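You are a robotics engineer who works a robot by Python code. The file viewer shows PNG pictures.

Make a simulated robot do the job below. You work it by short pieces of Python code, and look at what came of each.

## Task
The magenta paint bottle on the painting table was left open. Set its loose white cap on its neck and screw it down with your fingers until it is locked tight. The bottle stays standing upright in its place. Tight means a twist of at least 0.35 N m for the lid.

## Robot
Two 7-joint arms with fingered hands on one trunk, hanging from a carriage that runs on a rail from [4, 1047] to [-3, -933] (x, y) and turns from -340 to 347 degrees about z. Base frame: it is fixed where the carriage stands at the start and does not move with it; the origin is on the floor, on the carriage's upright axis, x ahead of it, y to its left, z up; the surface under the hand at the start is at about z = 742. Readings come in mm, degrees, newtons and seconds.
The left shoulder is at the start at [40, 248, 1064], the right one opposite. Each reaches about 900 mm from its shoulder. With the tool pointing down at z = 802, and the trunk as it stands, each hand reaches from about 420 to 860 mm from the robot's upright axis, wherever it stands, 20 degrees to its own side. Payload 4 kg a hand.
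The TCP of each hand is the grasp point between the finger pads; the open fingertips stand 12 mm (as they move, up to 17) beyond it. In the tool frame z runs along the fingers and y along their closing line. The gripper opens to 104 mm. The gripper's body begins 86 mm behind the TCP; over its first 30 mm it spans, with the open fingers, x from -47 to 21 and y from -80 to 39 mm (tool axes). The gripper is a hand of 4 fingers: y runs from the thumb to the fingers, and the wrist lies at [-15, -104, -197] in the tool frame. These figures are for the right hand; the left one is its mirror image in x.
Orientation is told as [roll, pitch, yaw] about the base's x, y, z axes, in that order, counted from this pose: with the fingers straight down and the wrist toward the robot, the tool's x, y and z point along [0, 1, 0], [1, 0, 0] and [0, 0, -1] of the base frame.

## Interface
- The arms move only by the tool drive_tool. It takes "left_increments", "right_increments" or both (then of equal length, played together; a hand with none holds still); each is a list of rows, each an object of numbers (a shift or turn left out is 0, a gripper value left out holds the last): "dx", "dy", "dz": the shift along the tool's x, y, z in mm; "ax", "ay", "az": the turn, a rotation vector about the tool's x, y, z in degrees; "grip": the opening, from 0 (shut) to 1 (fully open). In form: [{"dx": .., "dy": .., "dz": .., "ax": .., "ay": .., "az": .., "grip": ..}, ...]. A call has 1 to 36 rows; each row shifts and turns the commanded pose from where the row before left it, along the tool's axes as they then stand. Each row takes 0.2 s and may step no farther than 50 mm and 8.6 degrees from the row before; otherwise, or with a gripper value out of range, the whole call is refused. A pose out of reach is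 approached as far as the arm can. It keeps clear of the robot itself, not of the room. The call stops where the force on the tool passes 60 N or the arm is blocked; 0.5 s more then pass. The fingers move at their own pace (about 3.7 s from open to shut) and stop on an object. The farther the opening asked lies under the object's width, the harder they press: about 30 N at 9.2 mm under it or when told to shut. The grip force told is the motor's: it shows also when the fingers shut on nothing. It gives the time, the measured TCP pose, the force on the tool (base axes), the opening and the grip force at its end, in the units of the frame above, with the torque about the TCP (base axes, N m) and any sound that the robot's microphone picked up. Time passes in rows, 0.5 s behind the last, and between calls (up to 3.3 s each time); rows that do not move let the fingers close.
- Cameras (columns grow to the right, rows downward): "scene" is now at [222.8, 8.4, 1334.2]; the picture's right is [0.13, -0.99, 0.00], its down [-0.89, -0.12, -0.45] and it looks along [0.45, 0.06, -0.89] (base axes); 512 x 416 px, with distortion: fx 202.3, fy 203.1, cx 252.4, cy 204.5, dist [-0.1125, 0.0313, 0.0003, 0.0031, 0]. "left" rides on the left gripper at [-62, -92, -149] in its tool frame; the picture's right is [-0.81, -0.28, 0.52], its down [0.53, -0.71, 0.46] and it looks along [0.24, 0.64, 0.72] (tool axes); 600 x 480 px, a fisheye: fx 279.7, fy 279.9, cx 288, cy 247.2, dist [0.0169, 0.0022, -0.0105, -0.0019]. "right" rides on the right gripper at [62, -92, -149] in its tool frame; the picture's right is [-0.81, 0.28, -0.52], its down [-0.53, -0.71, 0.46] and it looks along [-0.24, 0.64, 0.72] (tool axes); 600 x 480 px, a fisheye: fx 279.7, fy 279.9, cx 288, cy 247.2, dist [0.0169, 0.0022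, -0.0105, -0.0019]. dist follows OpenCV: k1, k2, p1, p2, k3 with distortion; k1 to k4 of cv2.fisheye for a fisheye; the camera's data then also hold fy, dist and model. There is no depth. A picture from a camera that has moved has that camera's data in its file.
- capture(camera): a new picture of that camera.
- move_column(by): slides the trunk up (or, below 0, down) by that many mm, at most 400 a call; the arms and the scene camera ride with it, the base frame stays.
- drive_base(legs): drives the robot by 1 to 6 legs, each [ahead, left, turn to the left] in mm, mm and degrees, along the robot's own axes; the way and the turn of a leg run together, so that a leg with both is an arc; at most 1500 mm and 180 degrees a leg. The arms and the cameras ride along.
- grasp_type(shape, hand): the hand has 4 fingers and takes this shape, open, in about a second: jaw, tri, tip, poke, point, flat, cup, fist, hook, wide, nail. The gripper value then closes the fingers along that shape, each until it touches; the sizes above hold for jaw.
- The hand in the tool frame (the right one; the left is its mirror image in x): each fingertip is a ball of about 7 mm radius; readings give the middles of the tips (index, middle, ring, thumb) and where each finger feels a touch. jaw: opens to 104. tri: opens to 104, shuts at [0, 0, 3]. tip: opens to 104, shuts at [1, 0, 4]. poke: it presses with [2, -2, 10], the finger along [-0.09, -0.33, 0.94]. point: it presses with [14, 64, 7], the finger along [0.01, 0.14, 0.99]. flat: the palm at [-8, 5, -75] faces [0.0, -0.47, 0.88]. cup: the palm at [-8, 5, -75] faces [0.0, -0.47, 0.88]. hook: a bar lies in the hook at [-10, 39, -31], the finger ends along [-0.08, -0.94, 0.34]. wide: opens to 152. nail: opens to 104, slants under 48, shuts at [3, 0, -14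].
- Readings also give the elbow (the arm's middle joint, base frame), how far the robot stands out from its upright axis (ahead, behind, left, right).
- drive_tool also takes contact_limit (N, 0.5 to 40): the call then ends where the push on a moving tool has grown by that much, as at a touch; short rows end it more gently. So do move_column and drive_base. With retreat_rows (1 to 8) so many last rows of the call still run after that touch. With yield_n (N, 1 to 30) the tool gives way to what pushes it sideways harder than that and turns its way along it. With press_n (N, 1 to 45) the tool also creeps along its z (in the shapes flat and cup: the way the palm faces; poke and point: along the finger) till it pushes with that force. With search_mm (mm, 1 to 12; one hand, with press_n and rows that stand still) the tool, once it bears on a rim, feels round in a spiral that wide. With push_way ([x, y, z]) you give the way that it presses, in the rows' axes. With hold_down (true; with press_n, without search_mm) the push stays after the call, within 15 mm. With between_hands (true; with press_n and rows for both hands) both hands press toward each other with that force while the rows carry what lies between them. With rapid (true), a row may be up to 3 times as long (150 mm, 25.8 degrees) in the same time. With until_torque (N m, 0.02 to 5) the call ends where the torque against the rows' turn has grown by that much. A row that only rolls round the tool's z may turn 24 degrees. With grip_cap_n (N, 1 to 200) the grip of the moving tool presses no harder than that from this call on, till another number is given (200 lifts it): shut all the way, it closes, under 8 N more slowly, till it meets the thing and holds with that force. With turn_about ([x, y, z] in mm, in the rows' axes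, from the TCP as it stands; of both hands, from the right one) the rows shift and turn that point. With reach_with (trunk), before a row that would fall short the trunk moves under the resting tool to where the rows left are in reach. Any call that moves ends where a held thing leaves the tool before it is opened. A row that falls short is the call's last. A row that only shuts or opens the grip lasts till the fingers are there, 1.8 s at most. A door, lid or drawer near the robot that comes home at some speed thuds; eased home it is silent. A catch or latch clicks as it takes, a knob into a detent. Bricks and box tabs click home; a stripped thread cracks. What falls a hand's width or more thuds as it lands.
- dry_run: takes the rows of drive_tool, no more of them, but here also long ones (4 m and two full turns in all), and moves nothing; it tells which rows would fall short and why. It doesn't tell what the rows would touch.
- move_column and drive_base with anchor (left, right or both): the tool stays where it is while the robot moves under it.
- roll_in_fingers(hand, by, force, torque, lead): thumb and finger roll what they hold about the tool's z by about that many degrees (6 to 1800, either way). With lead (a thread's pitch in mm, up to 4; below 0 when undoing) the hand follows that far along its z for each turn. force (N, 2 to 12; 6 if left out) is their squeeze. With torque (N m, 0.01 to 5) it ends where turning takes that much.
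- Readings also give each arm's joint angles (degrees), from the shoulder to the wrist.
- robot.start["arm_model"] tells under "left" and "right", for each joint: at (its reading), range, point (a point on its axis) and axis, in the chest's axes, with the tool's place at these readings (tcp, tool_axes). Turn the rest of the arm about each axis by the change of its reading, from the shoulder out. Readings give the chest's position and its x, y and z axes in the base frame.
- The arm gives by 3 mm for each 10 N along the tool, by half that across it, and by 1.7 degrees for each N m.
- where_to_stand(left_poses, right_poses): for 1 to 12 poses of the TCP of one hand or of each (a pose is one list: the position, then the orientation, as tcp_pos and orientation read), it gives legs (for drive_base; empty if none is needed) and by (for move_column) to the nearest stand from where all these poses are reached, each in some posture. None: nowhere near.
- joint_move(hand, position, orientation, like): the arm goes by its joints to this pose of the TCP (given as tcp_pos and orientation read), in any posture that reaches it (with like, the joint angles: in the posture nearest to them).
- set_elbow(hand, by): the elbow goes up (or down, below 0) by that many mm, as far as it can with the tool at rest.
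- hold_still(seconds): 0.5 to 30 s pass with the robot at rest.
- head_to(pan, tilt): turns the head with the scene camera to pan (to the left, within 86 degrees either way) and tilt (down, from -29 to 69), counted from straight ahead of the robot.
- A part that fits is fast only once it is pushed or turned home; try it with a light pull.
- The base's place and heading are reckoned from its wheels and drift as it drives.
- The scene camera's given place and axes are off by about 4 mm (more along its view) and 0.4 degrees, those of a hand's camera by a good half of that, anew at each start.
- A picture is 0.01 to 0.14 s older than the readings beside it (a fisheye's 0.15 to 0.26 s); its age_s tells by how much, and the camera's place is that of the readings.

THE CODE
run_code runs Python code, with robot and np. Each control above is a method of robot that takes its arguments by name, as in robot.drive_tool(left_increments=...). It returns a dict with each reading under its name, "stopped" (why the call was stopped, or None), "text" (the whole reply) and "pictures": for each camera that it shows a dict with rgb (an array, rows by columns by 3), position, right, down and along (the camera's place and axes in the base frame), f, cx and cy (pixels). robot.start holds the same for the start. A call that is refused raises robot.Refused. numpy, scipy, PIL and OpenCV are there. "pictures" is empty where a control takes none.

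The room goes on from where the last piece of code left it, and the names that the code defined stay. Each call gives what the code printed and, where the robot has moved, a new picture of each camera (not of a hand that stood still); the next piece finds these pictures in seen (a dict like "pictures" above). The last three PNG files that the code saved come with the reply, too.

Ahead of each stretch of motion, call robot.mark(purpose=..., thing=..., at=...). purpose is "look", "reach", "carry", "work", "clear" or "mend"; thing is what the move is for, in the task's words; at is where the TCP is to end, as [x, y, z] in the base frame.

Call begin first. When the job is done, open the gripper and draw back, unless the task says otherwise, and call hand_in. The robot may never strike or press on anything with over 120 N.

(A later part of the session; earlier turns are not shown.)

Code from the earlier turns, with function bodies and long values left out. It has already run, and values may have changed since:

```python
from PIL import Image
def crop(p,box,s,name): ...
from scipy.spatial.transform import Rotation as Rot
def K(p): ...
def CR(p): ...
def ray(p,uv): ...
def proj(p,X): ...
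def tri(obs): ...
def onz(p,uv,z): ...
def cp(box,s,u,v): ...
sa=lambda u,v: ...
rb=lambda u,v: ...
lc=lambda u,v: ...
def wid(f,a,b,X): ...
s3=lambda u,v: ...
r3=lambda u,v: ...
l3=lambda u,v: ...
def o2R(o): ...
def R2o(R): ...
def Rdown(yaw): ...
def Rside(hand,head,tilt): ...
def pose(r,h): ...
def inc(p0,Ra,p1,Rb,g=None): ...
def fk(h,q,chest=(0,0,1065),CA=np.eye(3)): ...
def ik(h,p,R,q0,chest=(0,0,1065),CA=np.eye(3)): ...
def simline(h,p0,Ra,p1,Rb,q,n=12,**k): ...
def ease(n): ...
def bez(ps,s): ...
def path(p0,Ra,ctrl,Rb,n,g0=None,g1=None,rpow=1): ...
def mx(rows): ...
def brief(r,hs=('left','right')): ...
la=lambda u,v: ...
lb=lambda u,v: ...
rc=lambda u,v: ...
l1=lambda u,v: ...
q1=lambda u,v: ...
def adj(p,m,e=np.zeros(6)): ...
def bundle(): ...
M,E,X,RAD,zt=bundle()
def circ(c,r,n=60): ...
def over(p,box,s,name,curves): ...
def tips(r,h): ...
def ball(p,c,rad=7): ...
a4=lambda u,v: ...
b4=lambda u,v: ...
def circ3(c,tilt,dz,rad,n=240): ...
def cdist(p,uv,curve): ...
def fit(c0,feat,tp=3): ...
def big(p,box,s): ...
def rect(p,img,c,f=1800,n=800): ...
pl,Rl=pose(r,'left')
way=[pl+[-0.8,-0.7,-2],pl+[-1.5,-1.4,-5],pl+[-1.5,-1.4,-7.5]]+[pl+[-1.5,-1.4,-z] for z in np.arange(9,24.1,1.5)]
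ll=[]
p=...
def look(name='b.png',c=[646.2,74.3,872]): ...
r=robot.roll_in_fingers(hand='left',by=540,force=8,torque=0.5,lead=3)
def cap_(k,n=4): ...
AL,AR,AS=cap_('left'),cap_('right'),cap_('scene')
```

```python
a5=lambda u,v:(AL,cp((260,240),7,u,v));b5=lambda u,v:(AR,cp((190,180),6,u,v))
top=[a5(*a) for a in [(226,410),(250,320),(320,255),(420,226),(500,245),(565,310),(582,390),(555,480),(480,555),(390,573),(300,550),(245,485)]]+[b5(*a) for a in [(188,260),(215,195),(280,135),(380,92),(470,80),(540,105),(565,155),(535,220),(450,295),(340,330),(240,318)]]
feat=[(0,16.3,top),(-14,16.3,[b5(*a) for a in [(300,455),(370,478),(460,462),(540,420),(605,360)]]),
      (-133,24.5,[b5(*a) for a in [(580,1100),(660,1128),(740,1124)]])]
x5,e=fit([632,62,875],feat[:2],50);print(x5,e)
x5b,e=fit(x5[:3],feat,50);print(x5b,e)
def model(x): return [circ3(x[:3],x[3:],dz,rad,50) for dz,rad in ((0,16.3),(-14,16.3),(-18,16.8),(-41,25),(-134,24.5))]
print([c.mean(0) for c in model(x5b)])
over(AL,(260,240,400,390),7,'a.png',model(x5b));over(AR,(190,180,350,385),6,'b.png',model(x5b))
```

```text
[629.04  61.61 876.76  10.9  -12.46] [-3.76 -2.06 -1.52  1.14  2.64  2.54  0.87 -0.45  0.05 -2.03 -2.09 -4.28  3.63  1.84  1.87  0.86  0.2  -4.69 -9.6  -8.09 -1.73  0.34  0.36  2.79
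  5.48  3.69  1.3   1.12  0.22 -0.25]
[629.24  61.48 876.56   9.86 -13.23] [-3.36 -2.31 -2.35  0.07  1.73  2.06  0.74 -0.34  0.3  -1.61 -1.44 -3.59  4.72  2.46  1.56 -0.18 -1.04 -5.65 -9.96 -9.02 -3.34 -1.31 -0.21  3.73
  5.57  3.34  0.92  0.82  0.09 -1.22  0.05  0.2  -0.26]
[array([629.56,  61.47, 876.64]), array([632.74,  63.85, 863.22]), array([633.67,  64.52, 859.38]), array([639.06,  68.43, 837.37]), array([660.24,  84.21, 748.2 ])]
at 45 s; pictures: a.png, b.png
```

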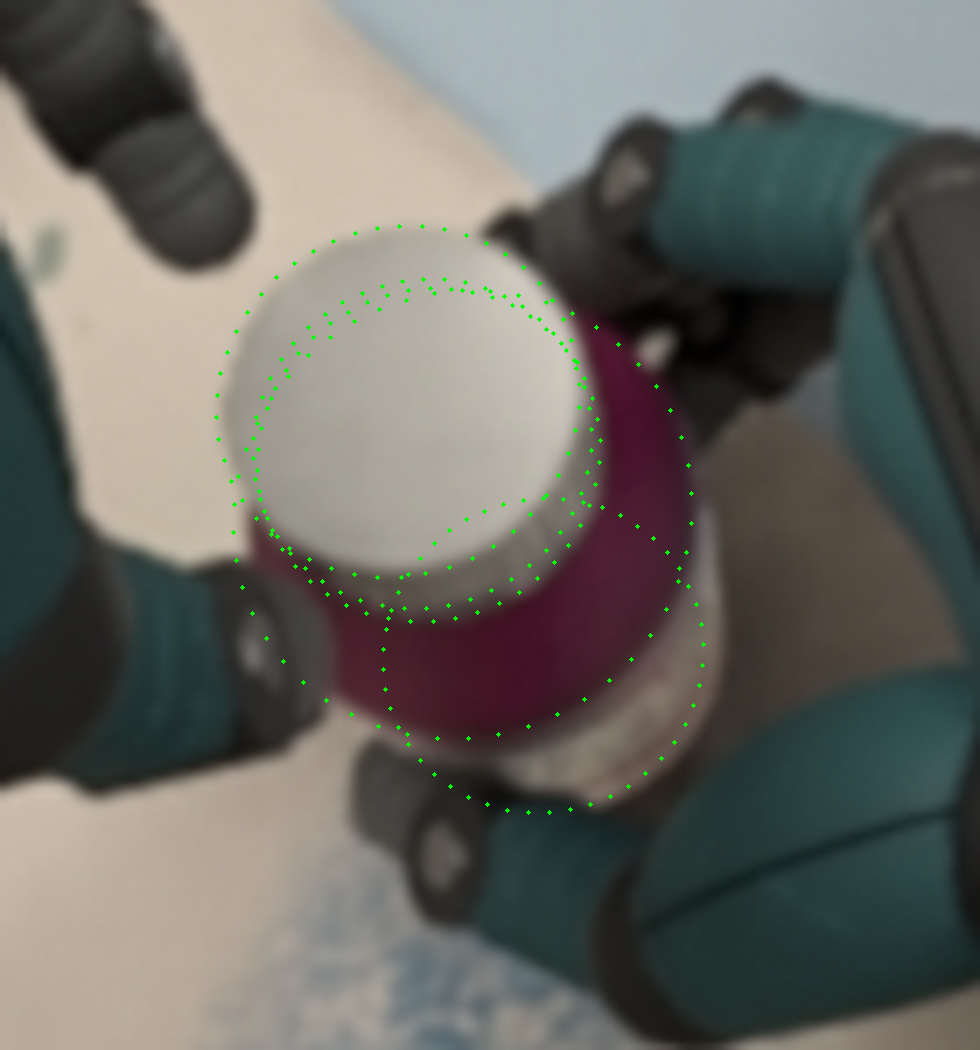

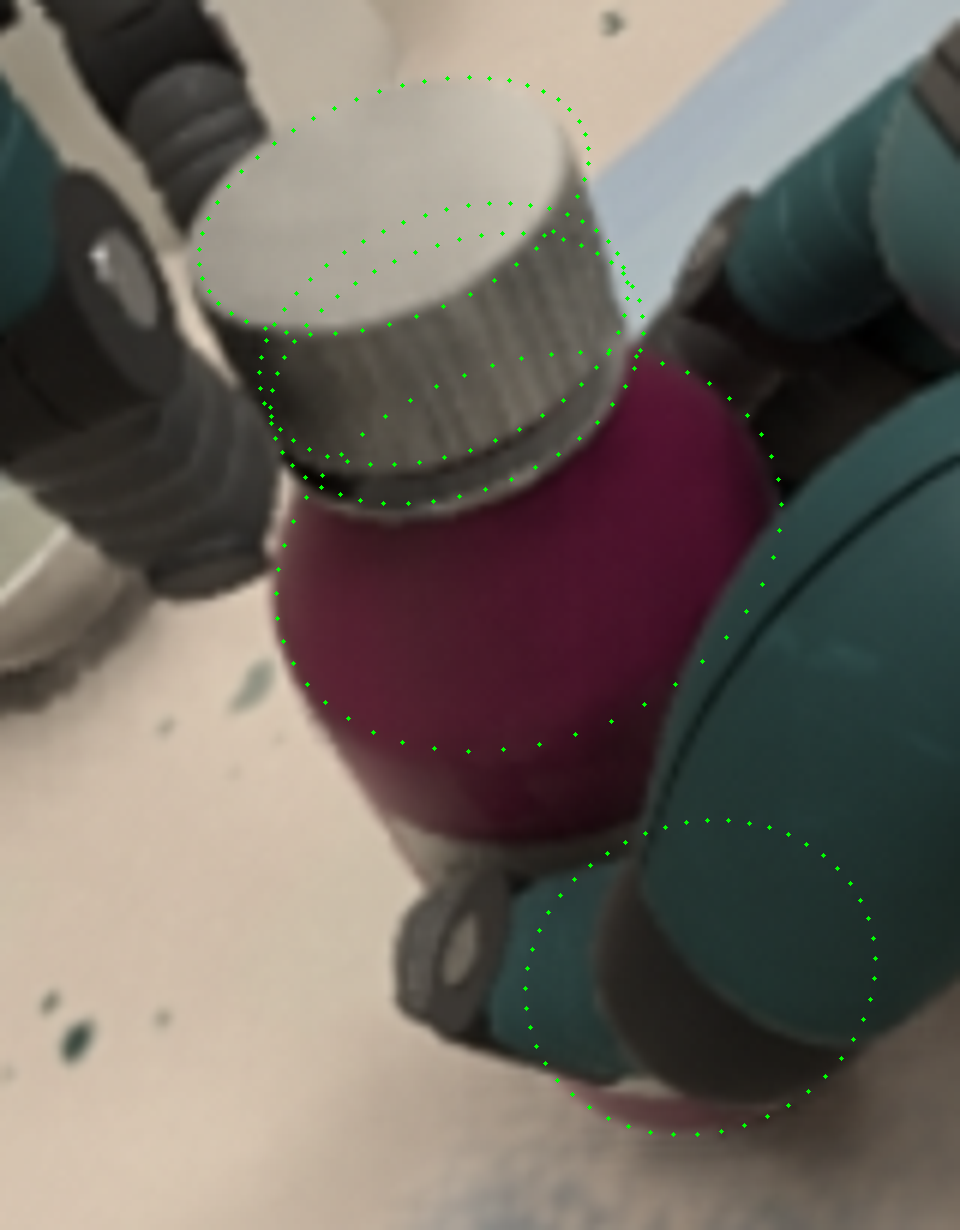

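```python
pr,Rr=pose(r,'right');pl,Rl=pose(r,'left')
ax=Rot.from_rotvec(np.radians([x5b[3],x5b[4],0])).apply([0,0,1]);print('axis in right tool',Rr.T@ax, 'fix rotvec tool',Rr.T@np.array([-x5b[3],-x5b[4],0]))
for hd,t,z in ((35,43,802),(35,10,815),(35,5,817),(35,0,818),(28,5,817),(28,0,818),(20,5,817)):
    tgt=[647,75,z];Rt=Rside('right',hd,t)
    print(hd,t,simline('right',pr,Rr,tgt,Rt,r['right_joint angles']))
    print('   ',robot.dry_run(right_increments=[inc(pr,Rr,tgt,Rt)])['text'])
Image.fromarray(AS['rgb']).crop((180,60,400,270)).resize((1320,1260),Image.BICUBIC).save('c.png')
```

```text
axis in right tool [ 0.73  0.01 -0.69] fix rotvec tool [ -0.16 -16.5   -0.43]
35 43 (array([  91.2 ,    3.58, -113.21,   83.18, -145.08,   77.32,  -10.18]), np.float64(0.00027890948153151327), array([ 365.78, -240.35, 1059.72]), array([460.59,  71.93, 925.51]))
    every row is in reach
right fingertips at the last pose, as now bent (base frame): [[666.0, 57.0, 800.0], [659.0, 48.0, 789.0], [645.0, 44.0, 780.0], [631.0, 100.0, 798.0]]
35 10 (array([  96.8 ,   -5.42, -136.45,   85.59, -164.  ,   80.42,   39.15]), np.float64(0.0008273560850798155), array([ 361.4 , -196.59, 1080.87]), array([425.9 ,  47.62, 834.47]))
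    every row is in reach
right fingertips at the last pose, as now bent (base frame): [[664.0, 56.0, 816.0], [664.0, 52.0, 801.0], [656.0, 51.0, 786.0], [631.0, 100.0, 813.0]]
35 5 (array([  97.47,   -9.08, -141.16,   83.95, -164.  ,   82.18,   47.05]), np.float64(0.001088376263749893), array([ 357.78, -178.04, 1082.49]), array([425.12,  47.08, 819.24]))
    every row is in reach
right fingertips at the last pose, as now bent (base frame): [[664.0, 55.0, 819.0], [665.0, 52.0, 804.0], [658.0, 53.0, 788.0], [631.0, 100.0, 815.0]]
35 0 (array([  97.08,  -12.48, -145.29,   81.65, -164.  ,   84.29,   53.97]), np.float64(0.0013253344383081752), array([ 353.74, -161.08, 1078.48]), array([425.58,  47.4 , 803.  ]))
    every row is in reach
right fingertips at the last pose, as now bent (base frame): [[664.0, 55.0, 820.0], [665.0, 53.0, 805.0], [660.0, 54.0, 789.0], [631.0, 100.0, 816.0]]
28 5 (array([  91.81,   -7.98, -133.94,   79.88, -164.  ,   88.38,   39.86]), np.float64(0.0009121570353076844), array([ 358.77, -181.33, 1053.72]), array([423.37,  74.33, 819.24]))
    every row is in reach
right fingertips at the last pose, as now bent (base frame): [[662.0, 53.0, 819.0], [662.0, 50.0, 804.0], [655.0, 51.0, 788.0], [635.0, 101.0, 815.0]]
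28 0 (array([  91.77,  -11.05, -138.17,   77.52, -164.  ,   89.9 ,   46.43]), np.float64(0.0011341860530829566), array([ 355.08, -166.  , 1051.8 ]), array([423.86,  74.59, 803.  ]))
    every row is in reach
right fingertips at the last pose, as now bent (base frame): [[661.0, 53.0, 820.0], [663.0, 51.0, 805.0], [657.0, 52.0, 789.0], [635.0, 101.0, 816.0]]
20 5 (array([  86.16,   -9.24, -127.6 ,   73.71, -164.  ,   94.72,   34.14]), np.float64(0.0006681383176784036), array([ 354.39, -172.19, 1025.1 ]), array([425.45, 105.46, 819.24]))
    every row is in reach
right fingertips at the last pose, as now bent (base frame): [[659.0, 51.0, 819.0], [658.0, 48.0, 804.0], [652.0, 50.0, 788.0], [638.0, 103.0, 815.0]]
at 45 s; pictures: scene, c.png
```

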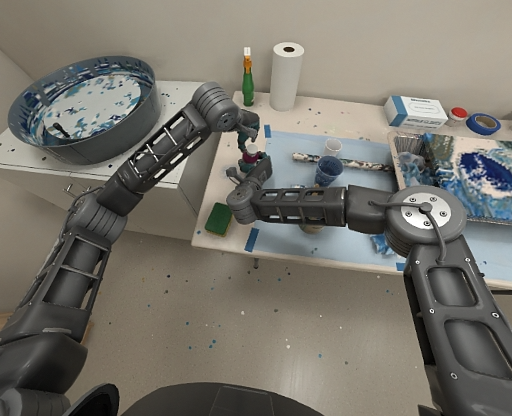

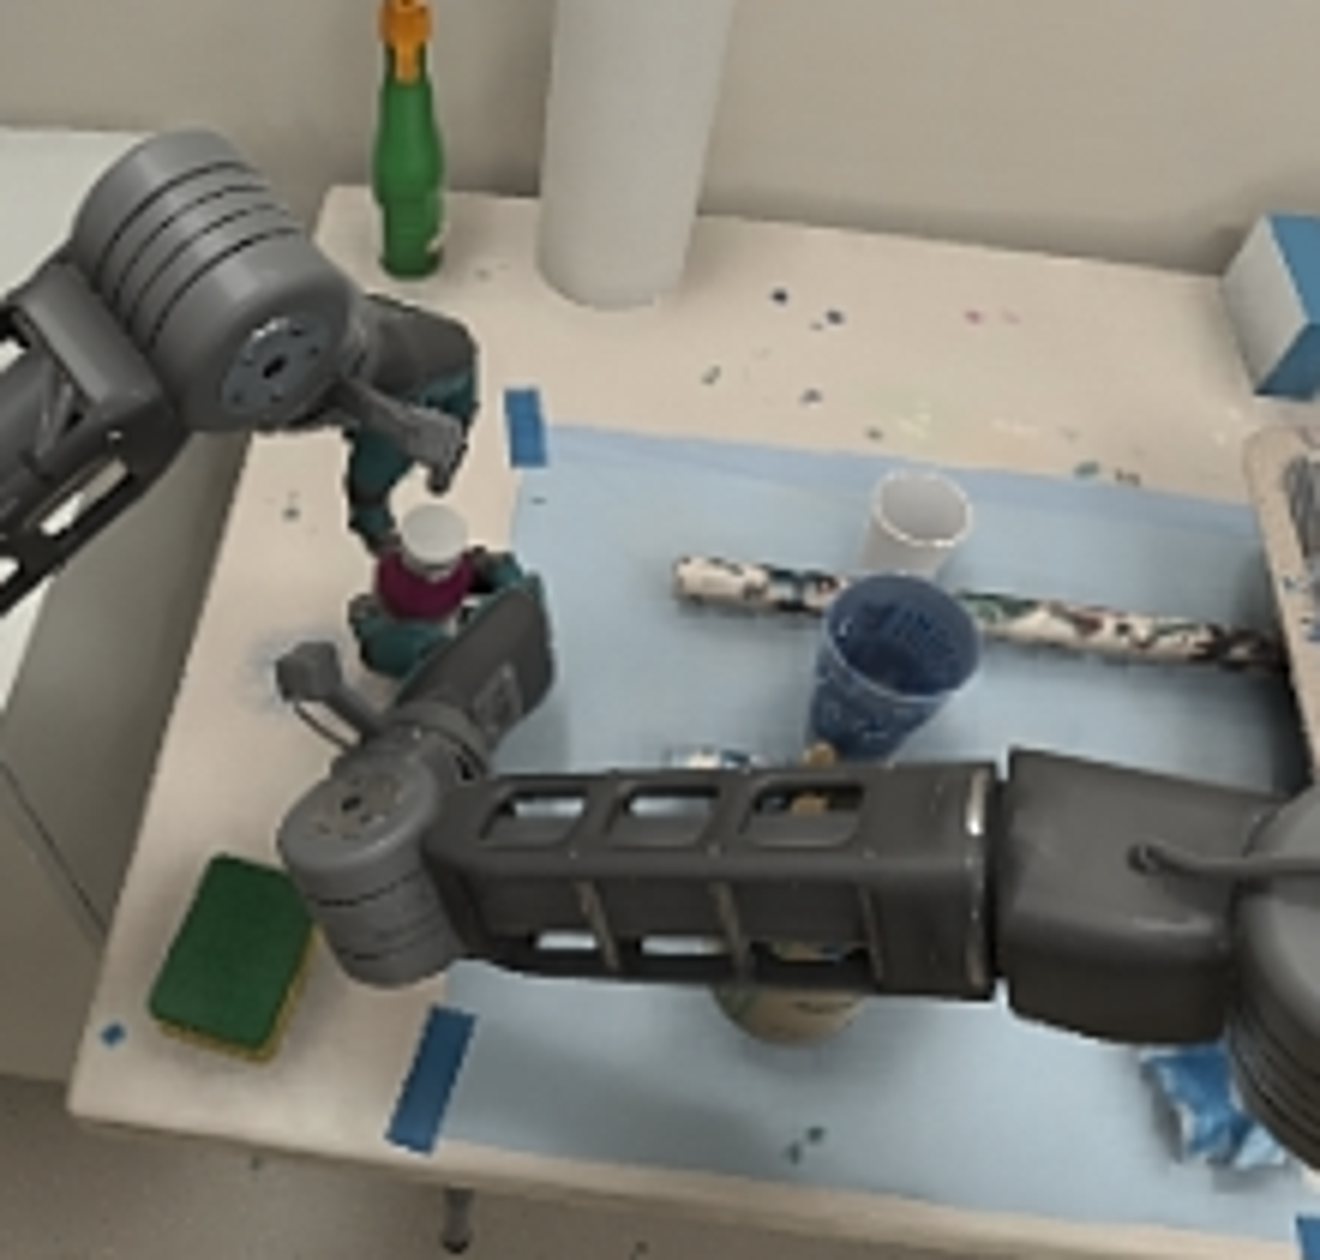

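```python
RW=Rdown(25)
up=np.array([647,76,925.])
l0=[inc(pl,Rl,pl+[0,1.5,3],Rl,0.6),inc(pl,Rl,pl+[0,1.5,8],Rl,0.6)]
l1_,_=path(pl+[0,3,11],Rl,[[646,77,925],[646,77,925],up],RW,11)
ll=l0+l1_
Rt=Rr@Rot.from_rotvec([-0.2,-16.5,-0.4],degrees=True).as_matrix()
rr,_=path(pr,Rr,[pr+[0,0,9],pr+[0,0,3],pr],Rt,9)
rr=[{},{},{},{}]+rr
print(mx(ll));d=robot.dry_run(left_increments=ll,right_increments=rr);print(d['text'])
if 'every row' in d['text']:
    robot.mark(purpose='mend',thing='magenta paint bottle',at=[647,75,802])
    r=robot.drive_tool(left_increments=ll,right_increments=rr,grip_cap_n=14);brief(r)
    AL,AR=cap_('left'),cap_('right')
    cv=model(np.array([647,75,878,0,0]))
    over(AL,(260,240,420,410),6,'a.png',cv);over(AR,(170,170,360,385),5,'b.png',cv)
```

```text
(np.float64(8.533641265452676), np.float64(6.375804921243643))
every row is in reach
left fingertips at the last pose, as now bent (base frame): [[670.0, 84.0, 921.0], [641.0, 82.0, 976.0], [632.0, 97.0, 984.0], [623.0, 71.0, 922.0]]
right fingertips at the last pose, as now bent (base frame): [[667.0, 57.0, 803.0], [661.0, 48.0, 792.0], [647.0, 44.0, 783.0], [633.0, 100.0, 801.0]]
stopped: None clock 48.3
  left_tcp_pos: [647.0, 76.2, 926.6]
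  left_orientation: [0.0, -0.2, 24.8]
  left_force: [0.8, 0.2, 0.8]
  left_moment: [0.02, -0.01, 0.01]
  left_width: 60.8
  left_grip_force: 0.2
  left_shape: tip
  left_fingertips: [[-0.6, 38.4, 4.3], [8.0, -3.9, -48.0], [25.1, -6.8, -55.8], [0.0, -39.3, 2.4]]
  left_joint angles: [72.7, 14.6, -56.5, 82.8, 29.2, -105.7, 69.0]
  left_elbow: [351.9, 307.4, 983.5]
  right_tcp_pos: [647.1, 74.7, 802.5]
  right_orientation: [46.4, -0.4, -55.1]
  right_force: [0.2, 0.4, 1.1]
  right_moment: [0.03, 0.01, 0.0]
  right_width: 40.0
  right_grip_force: 14.1
  right_shape: jaw
  right_fingertips: [[6.0, 25.5, 4.1], [-9.4, 29.1, 4.2], [-27.1, 24.7, 0.9], [-0.4, -29.8, 3.0]]
  right_touch: [[4.3, 22.4, 3.4], [-10.1, 24.7, 3.7], [-25.5, 22.0, 3.3], [-0.8, -24.7, 3.0]]
  right_joint angles: [91.5, 3.4, -113.1, 83.0, -144.4, 77.7, -11.1]
  right_elbow: [364.3, -239.0, 1060.4]
  left joints allow a turn about the tool's z of: [140.0, -70.0]
  right joints allow a turn about the tool's z of: [60.0, -40.0]
  chest position: [0.4, 0.6, 1063.3]
at 48 s; pictures: scene, right, left, a.png, b.png
```

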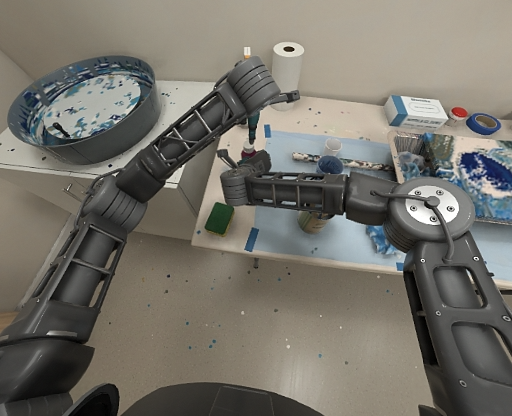

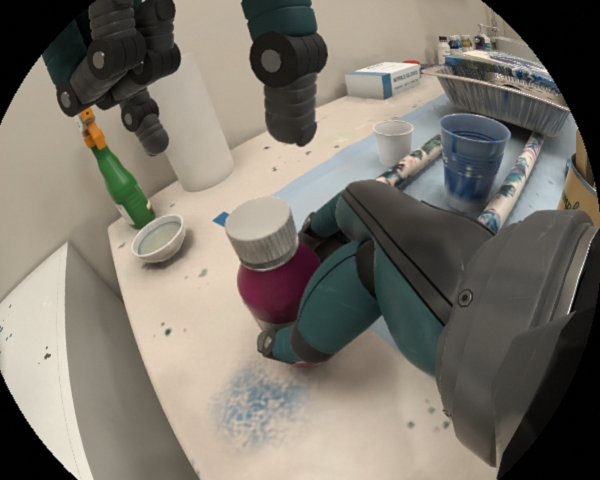

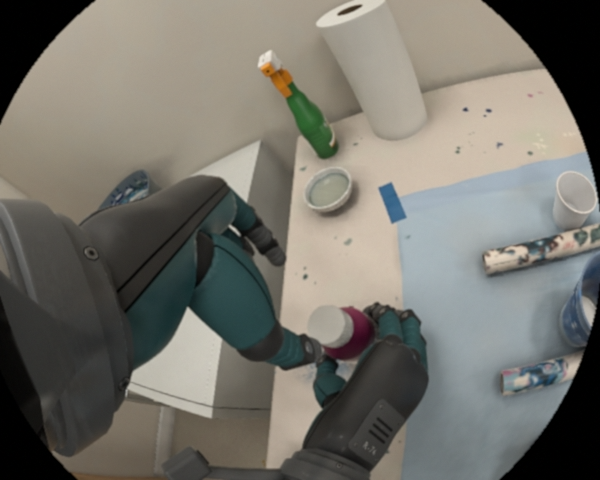

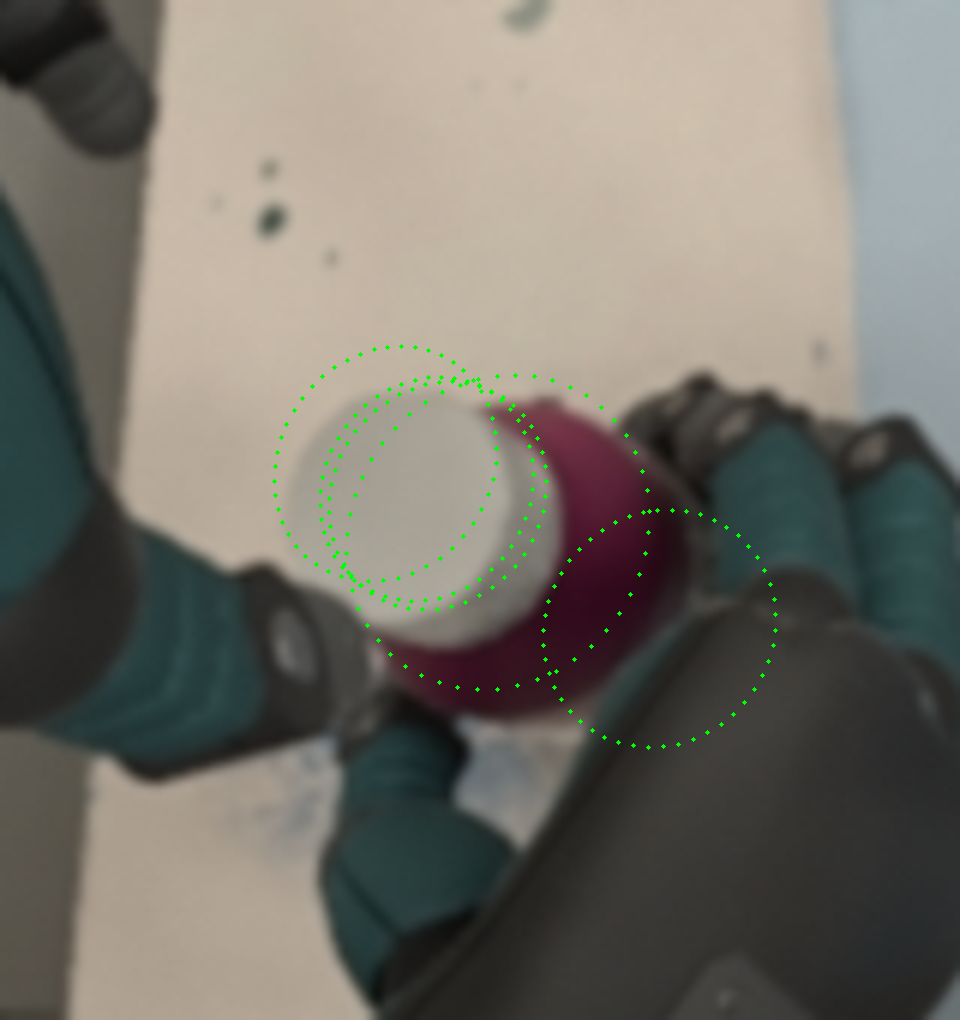

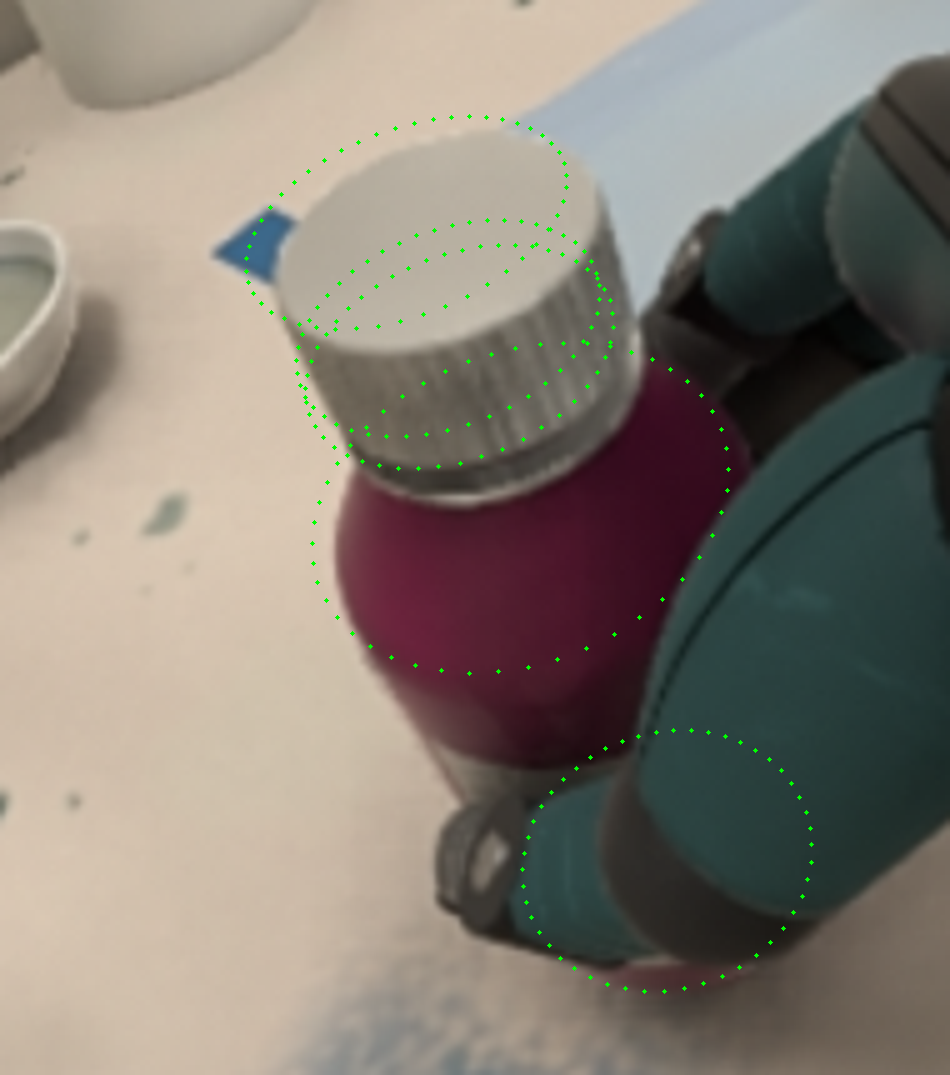

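```python
pr,Rr=pose(r,'right')
RH2=Rside('right',35,6);g2=np.array([645.5,73.5,814.])
rr,_=path(pr,Rr,[g2],RH2,12)
rr=[{'grip':0.66}]+rr
d=robot.dry_run(right_increments=rr);print(d['text'])
if 'every row' in d['text']:
    robot.mark(purpose='mend',thing='magenta paint bottle',at=g2.tolist())
    r=robot.drive_tool(right_increments=rr,contact_limit=8);brief(r)
    AL,AR=cap_('left'),cap_('right')
    cv=model(np.array([647,75,876,0,0]))
    over(AL,(260,240,420,410),6,'a.png',cv);over(AR,(170,170,360,385),5,'b.png',cv)
```

```text
every row is in reach
right fingertips at the last pose, as now bent (base frame): [[664.0, 55.0, 819.0], [664.0, 51.0, 803.0], [657.0, 51.0, 787.0], [630.0, 100.0, 813.0]]
stopped: None clock 52.2
  left_tcp_pos: [646.7, 76.2, 926.3]
  left_orientation: [0.0, -0.1, 24.7]
  left_force: [0.3, -0.5, 0.4]
  left_moment: [0.02, -0.01, 0.0]
  left_width: 60.8
  left_grip_force: 0.0
  left_shape: tip
  left_fingertips: [[-0.6, 38.4, 4.3], [8.0, -3.9, -48.0], [25.1, -6.8, -55.8], [0.0, -39.3, 2.4]]
  left_joint angles: [72.8, 14.7, -56.4, 82.8, 29.3, -105.8, 68.9]
  left_elbow: [350.9, 308.0, 985.2]
  right_tcp_pos: [646.0, 74.5, 813.8]
  right_orientation: [83.7, 0.1, -54.5]
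  right_force: [1.0, -0.1, -1.1]
  right_moment: [-0.01, 0.02, 0.0]
  right_width: 71.0
  right_grip_force: 0.1
  right_shape: jaw
  right_fingertips: [[5.6, 42.0, 3.4], [-9.9, 42.4, 4.0], [-26.5, 42.0, 1.3], [-0.4, -42.0, 3.0]]
  right_joint angles: [97.8, -8.2, -140.4, 85.1, -164.1, 81.7, 45.7]
  right_elbow: [358.8, -184.5, 1081.3]
  right joints allow a turn about the tool's z of: [280.0, -10.0]
  chest position: [0.4, 0.0, 1061.6]
at 52 s; pictures: scene, right, a.png, b.png
```

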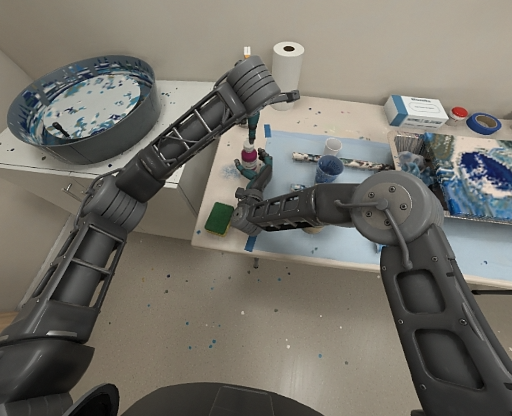

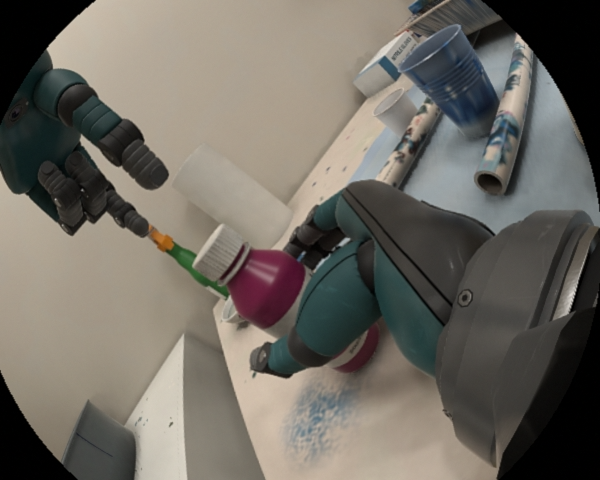

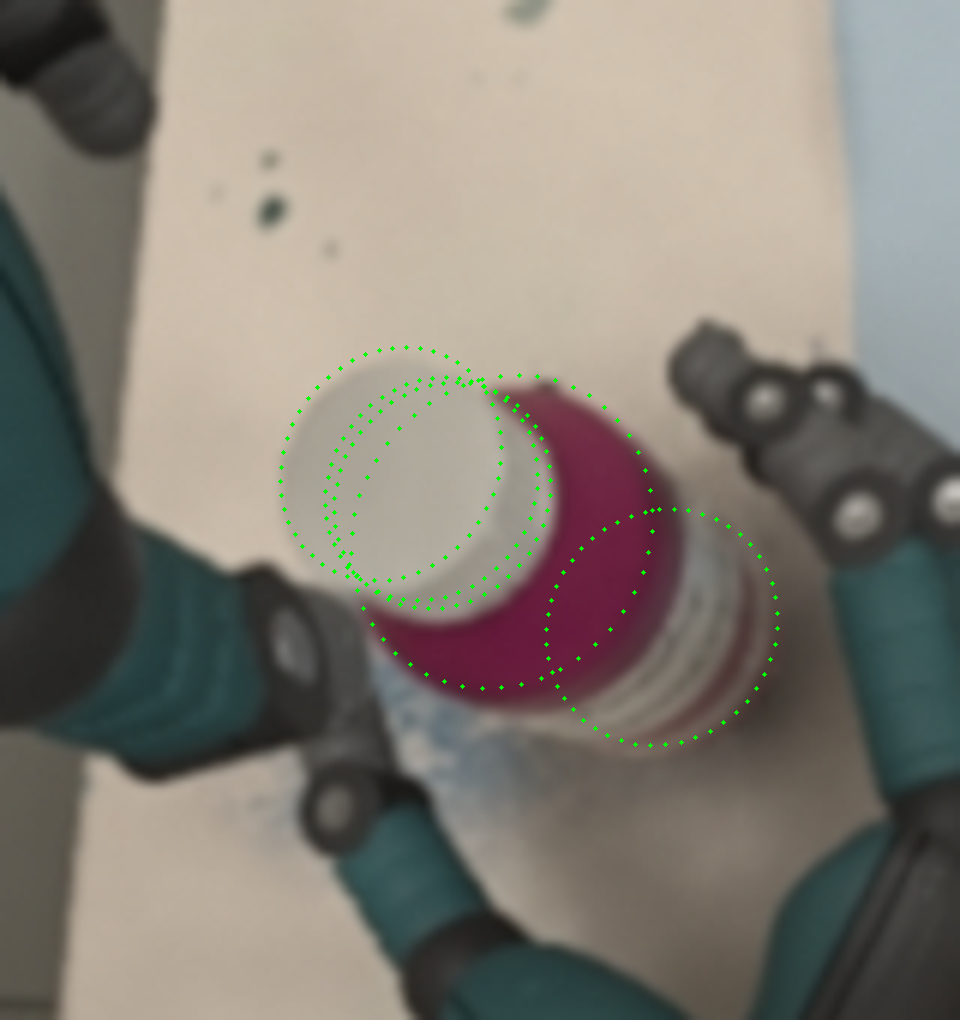

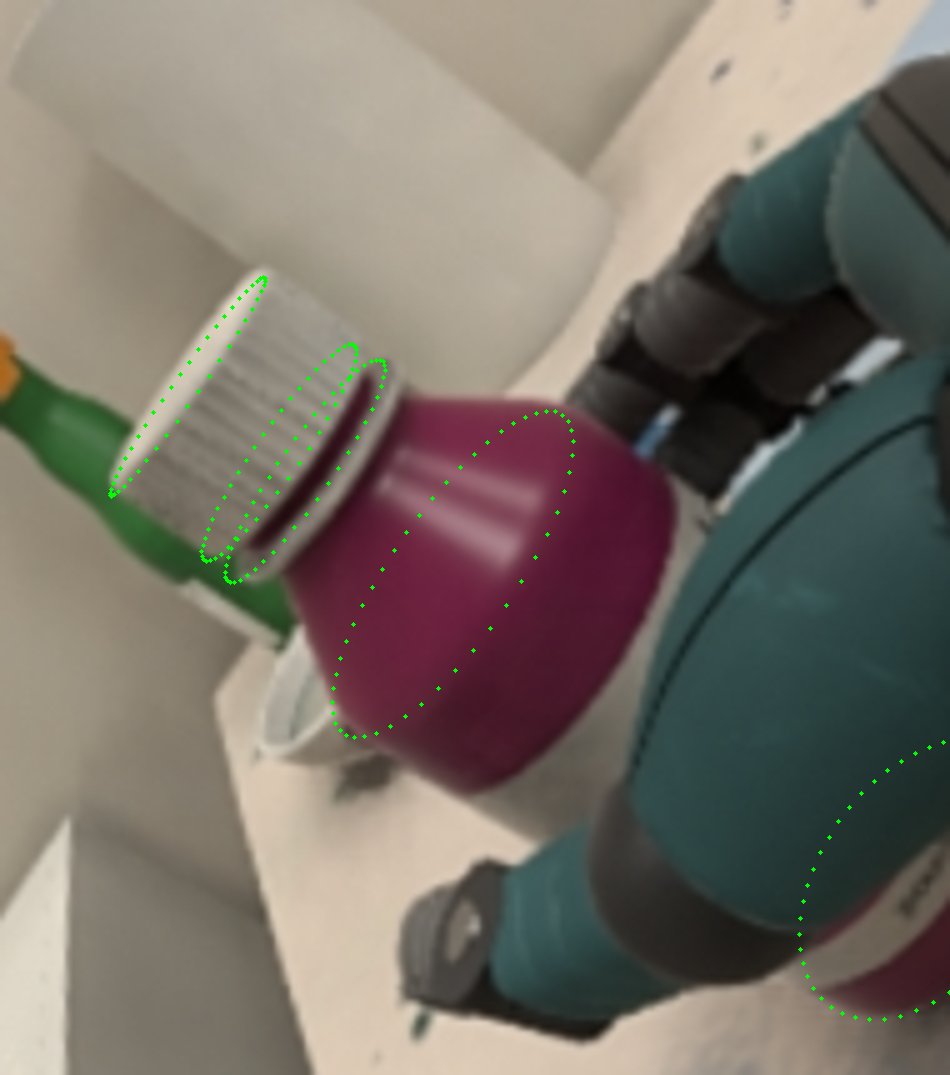

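```python
AR=look(c=[645.5,74.3,866]);Image.open('b.png').save('gap0.png');A6=dict(L=AL,R=cap_('right'))
robot.mark(purpose='reach',thing='white cap',at=[645.5,74.3,874])
r=robot.grasp_type(shape='tri',hand='left');brief(r,('left',))
```

```text
stopped: None clock 53.1
  left_tcp_pos: [647.6, 77.7, 925.1]
  left_orientation: [0.0, -0.1, 24.7]
  left_force: [-0.5, 0.2, 0.0]
  left_moment: [-0.01, -0.02, 0.0]
  left_width: 95.4
  left_grip_force: 0.0
  left_shape: tri
  left_fingertips: [[-8.7, 57.8, 3.3], [9.2, 53.8, 5.1], [25.1, -6.8, -55.8], [0.5, -59.0, 2.4]]
  left_joint angles: [72.7, 14.7, -56.4, 82.8, 29.2, -105.8, 68.9]
  left_elbow: [350.9, 308.0, 985.2]
  chest position: [0.2, 0.1, 1061.6]
at 53 s; pictures: scene, left, b.png, gap0.png
```

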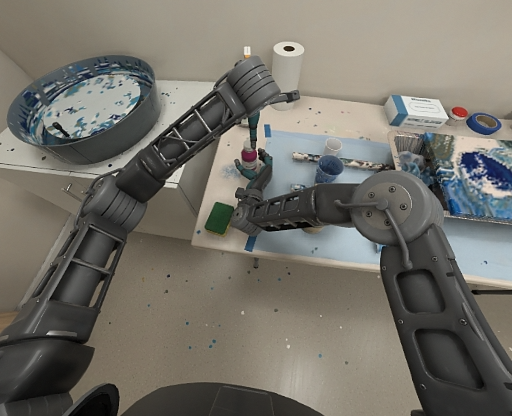

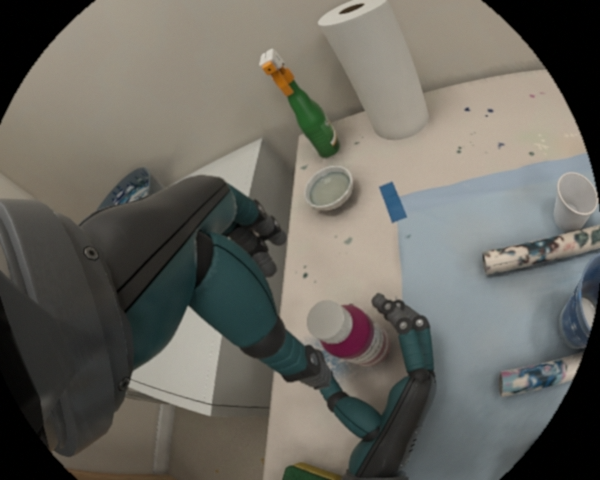

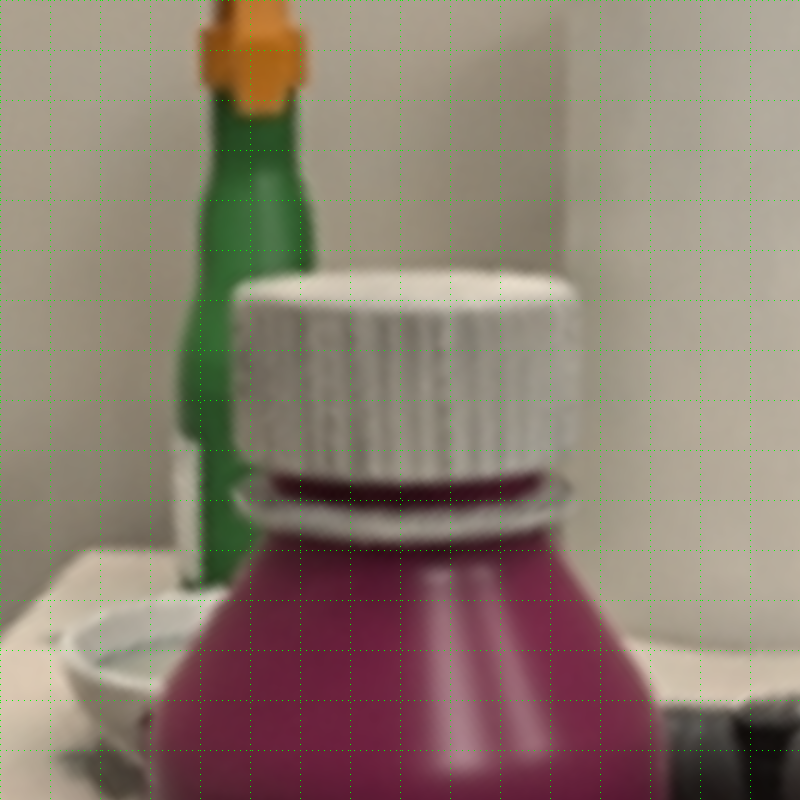

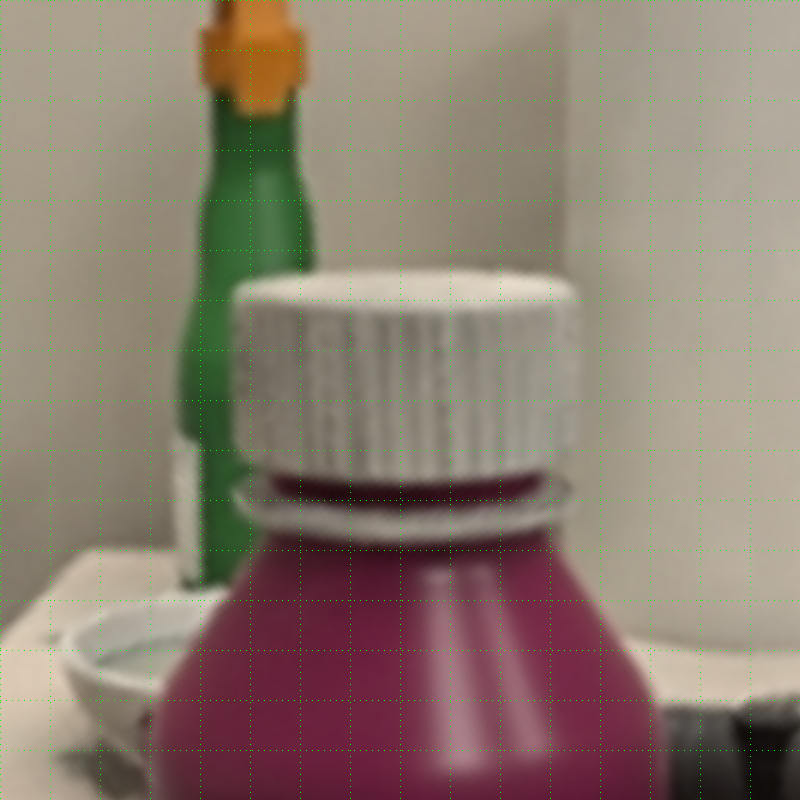

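```python
_,Rl=pose(r,'left');pl=np.array([647.1,76.7,926.0])
gC=np.array([646.3,74.5,874.5])
ll,_=path(pl,Rl,[gC],Rdown(25),10,None,0.45)
rr=[{'dz':-0.5},{'dz':-0.5},{'dz':-0.5}]+[{},{}]+[{'grip':0.0,'dz':0.001}]+[{}]*4
robot.mark(purpose='reach',thing='white cap',at=gC.tolist())
r=robot.drive_tool(left_increments=ll+[{'grip':0.0}],right_increments=rr+[{}],grip_cap_n=20);brief(r)
AR=look(c=[645.5,74.3,866])
```

```text
stopped: None clock 57.4
  left_tcp_pos: [646.3, 75.4, 873.7]
  left_orientation: [0.1, -0.1, 25.3]
  left_force: [0.6, -0.8, 0.5]
  left_moment: [-0.03, 0.02, 0.03]
  left_width: 22.6
  left_grip_force: 14.2
  left_shape: tri
  left_fingertips: [[-9.0, 13.9, 4.9], [9.9, 15.3, 3.5], [24.3, -6.2, -59.7], [-0.5, -24.8, 2.2]]
  left_touch: [[-6.4, 9.7, 4.0], [8.0, 10.9, 3.5], -, [0.7, -20.7, 3.0]]
  left_joint angles: [67.9, 15.2, -58.2, 83.4, 26.4, -102.4, 71.2]
  left_elbow: [342.7, 307.3, 957.3]
  right_tcp_pos: [643.5, 74.3, 814.0]
  right_orientation: [83.6, 0.0, -54.5]
  right_force: [0.2, -0.2, 0.6]
  right_moment: [-0.04, -0.07, 0.01]
  right_width: 40.0
  right_grip_force: 19.6
  right_shape: jaw
  right_fingertips: [[5.1, 27.7, 3.4], [-11.4, 26.8, 3.5], [-26.3, 26.9, 0.1], [0.0, -32.3, 2.6]]
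  right_touch: [[5.2, 22.5, 3.8], [-11.1, 22.9, 4.9], [-27.7, 22.1, 1.2], [-0.4, -27.7, 2.6]]
  right_joint angles: [97.9, -8.0, -140.5, 85.5, -164.2, 81.9, 45.7]
  right_elbow: [361.6, -183.2, 1081.9]
  left joints allow a turn about the tool's z of: [140.0, -70.0]
  right joints allow a turn about the tool's z of: [280.0, -10.0]
  chest position: [0.2, 0.0, 1061.6]
at 57 s; pictures: scene, right, left, b.png
```

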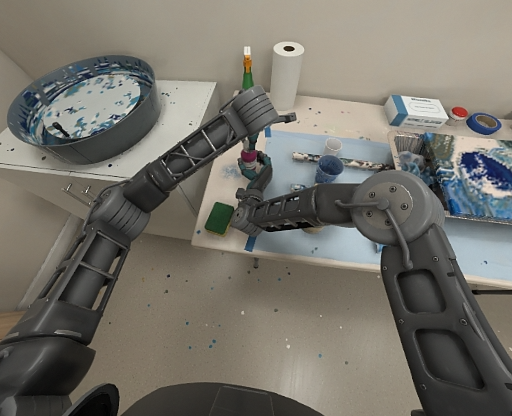

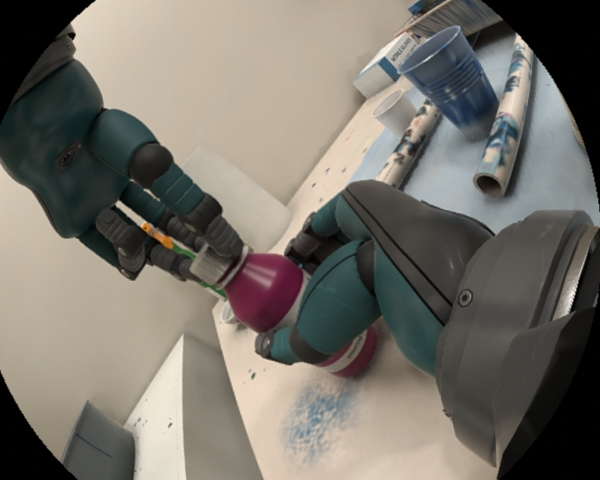

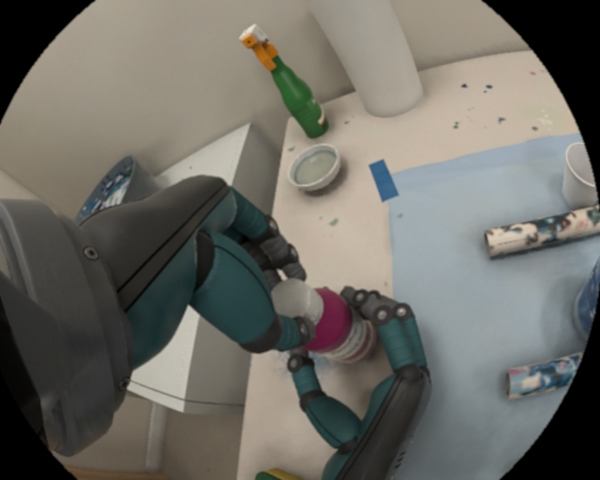

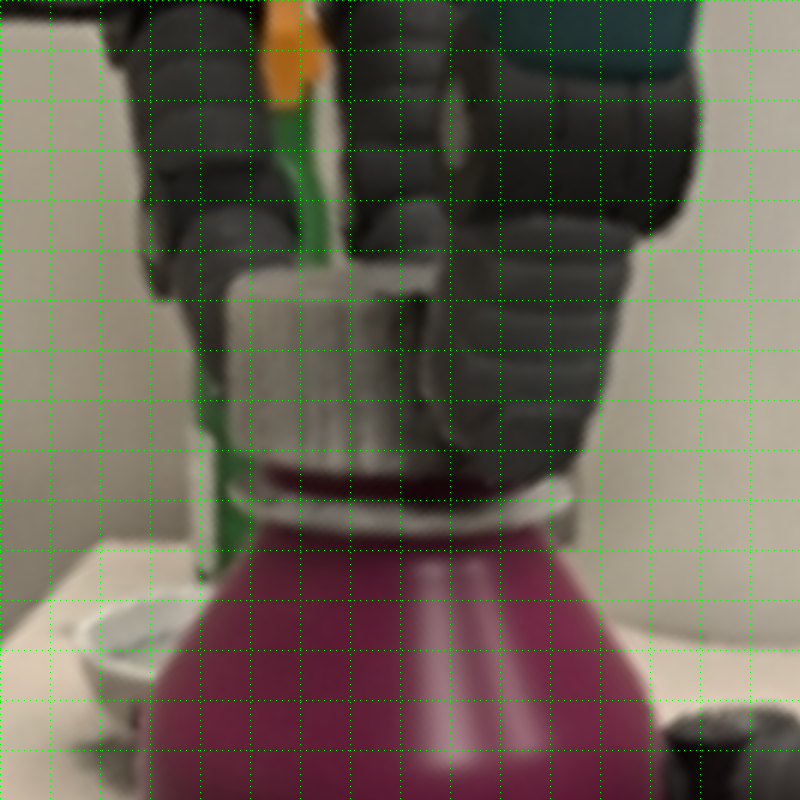

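```python
r7=r
AL,AR=cap_('left'),cap_('right');A7=dict(L=AL,R=AR)
cv=model(np.array([645.5,74.3,876,0,0]))
over(AL,(260,250,410,390),7,'a.png',cv);over(AR,(170,200,400,390),5,'b.png',cv);over(A6['R'],(170,200,400,390),5,'c.png',cv)
```

```text
at 57 s; pictures: a.png, b.png, c.png
```

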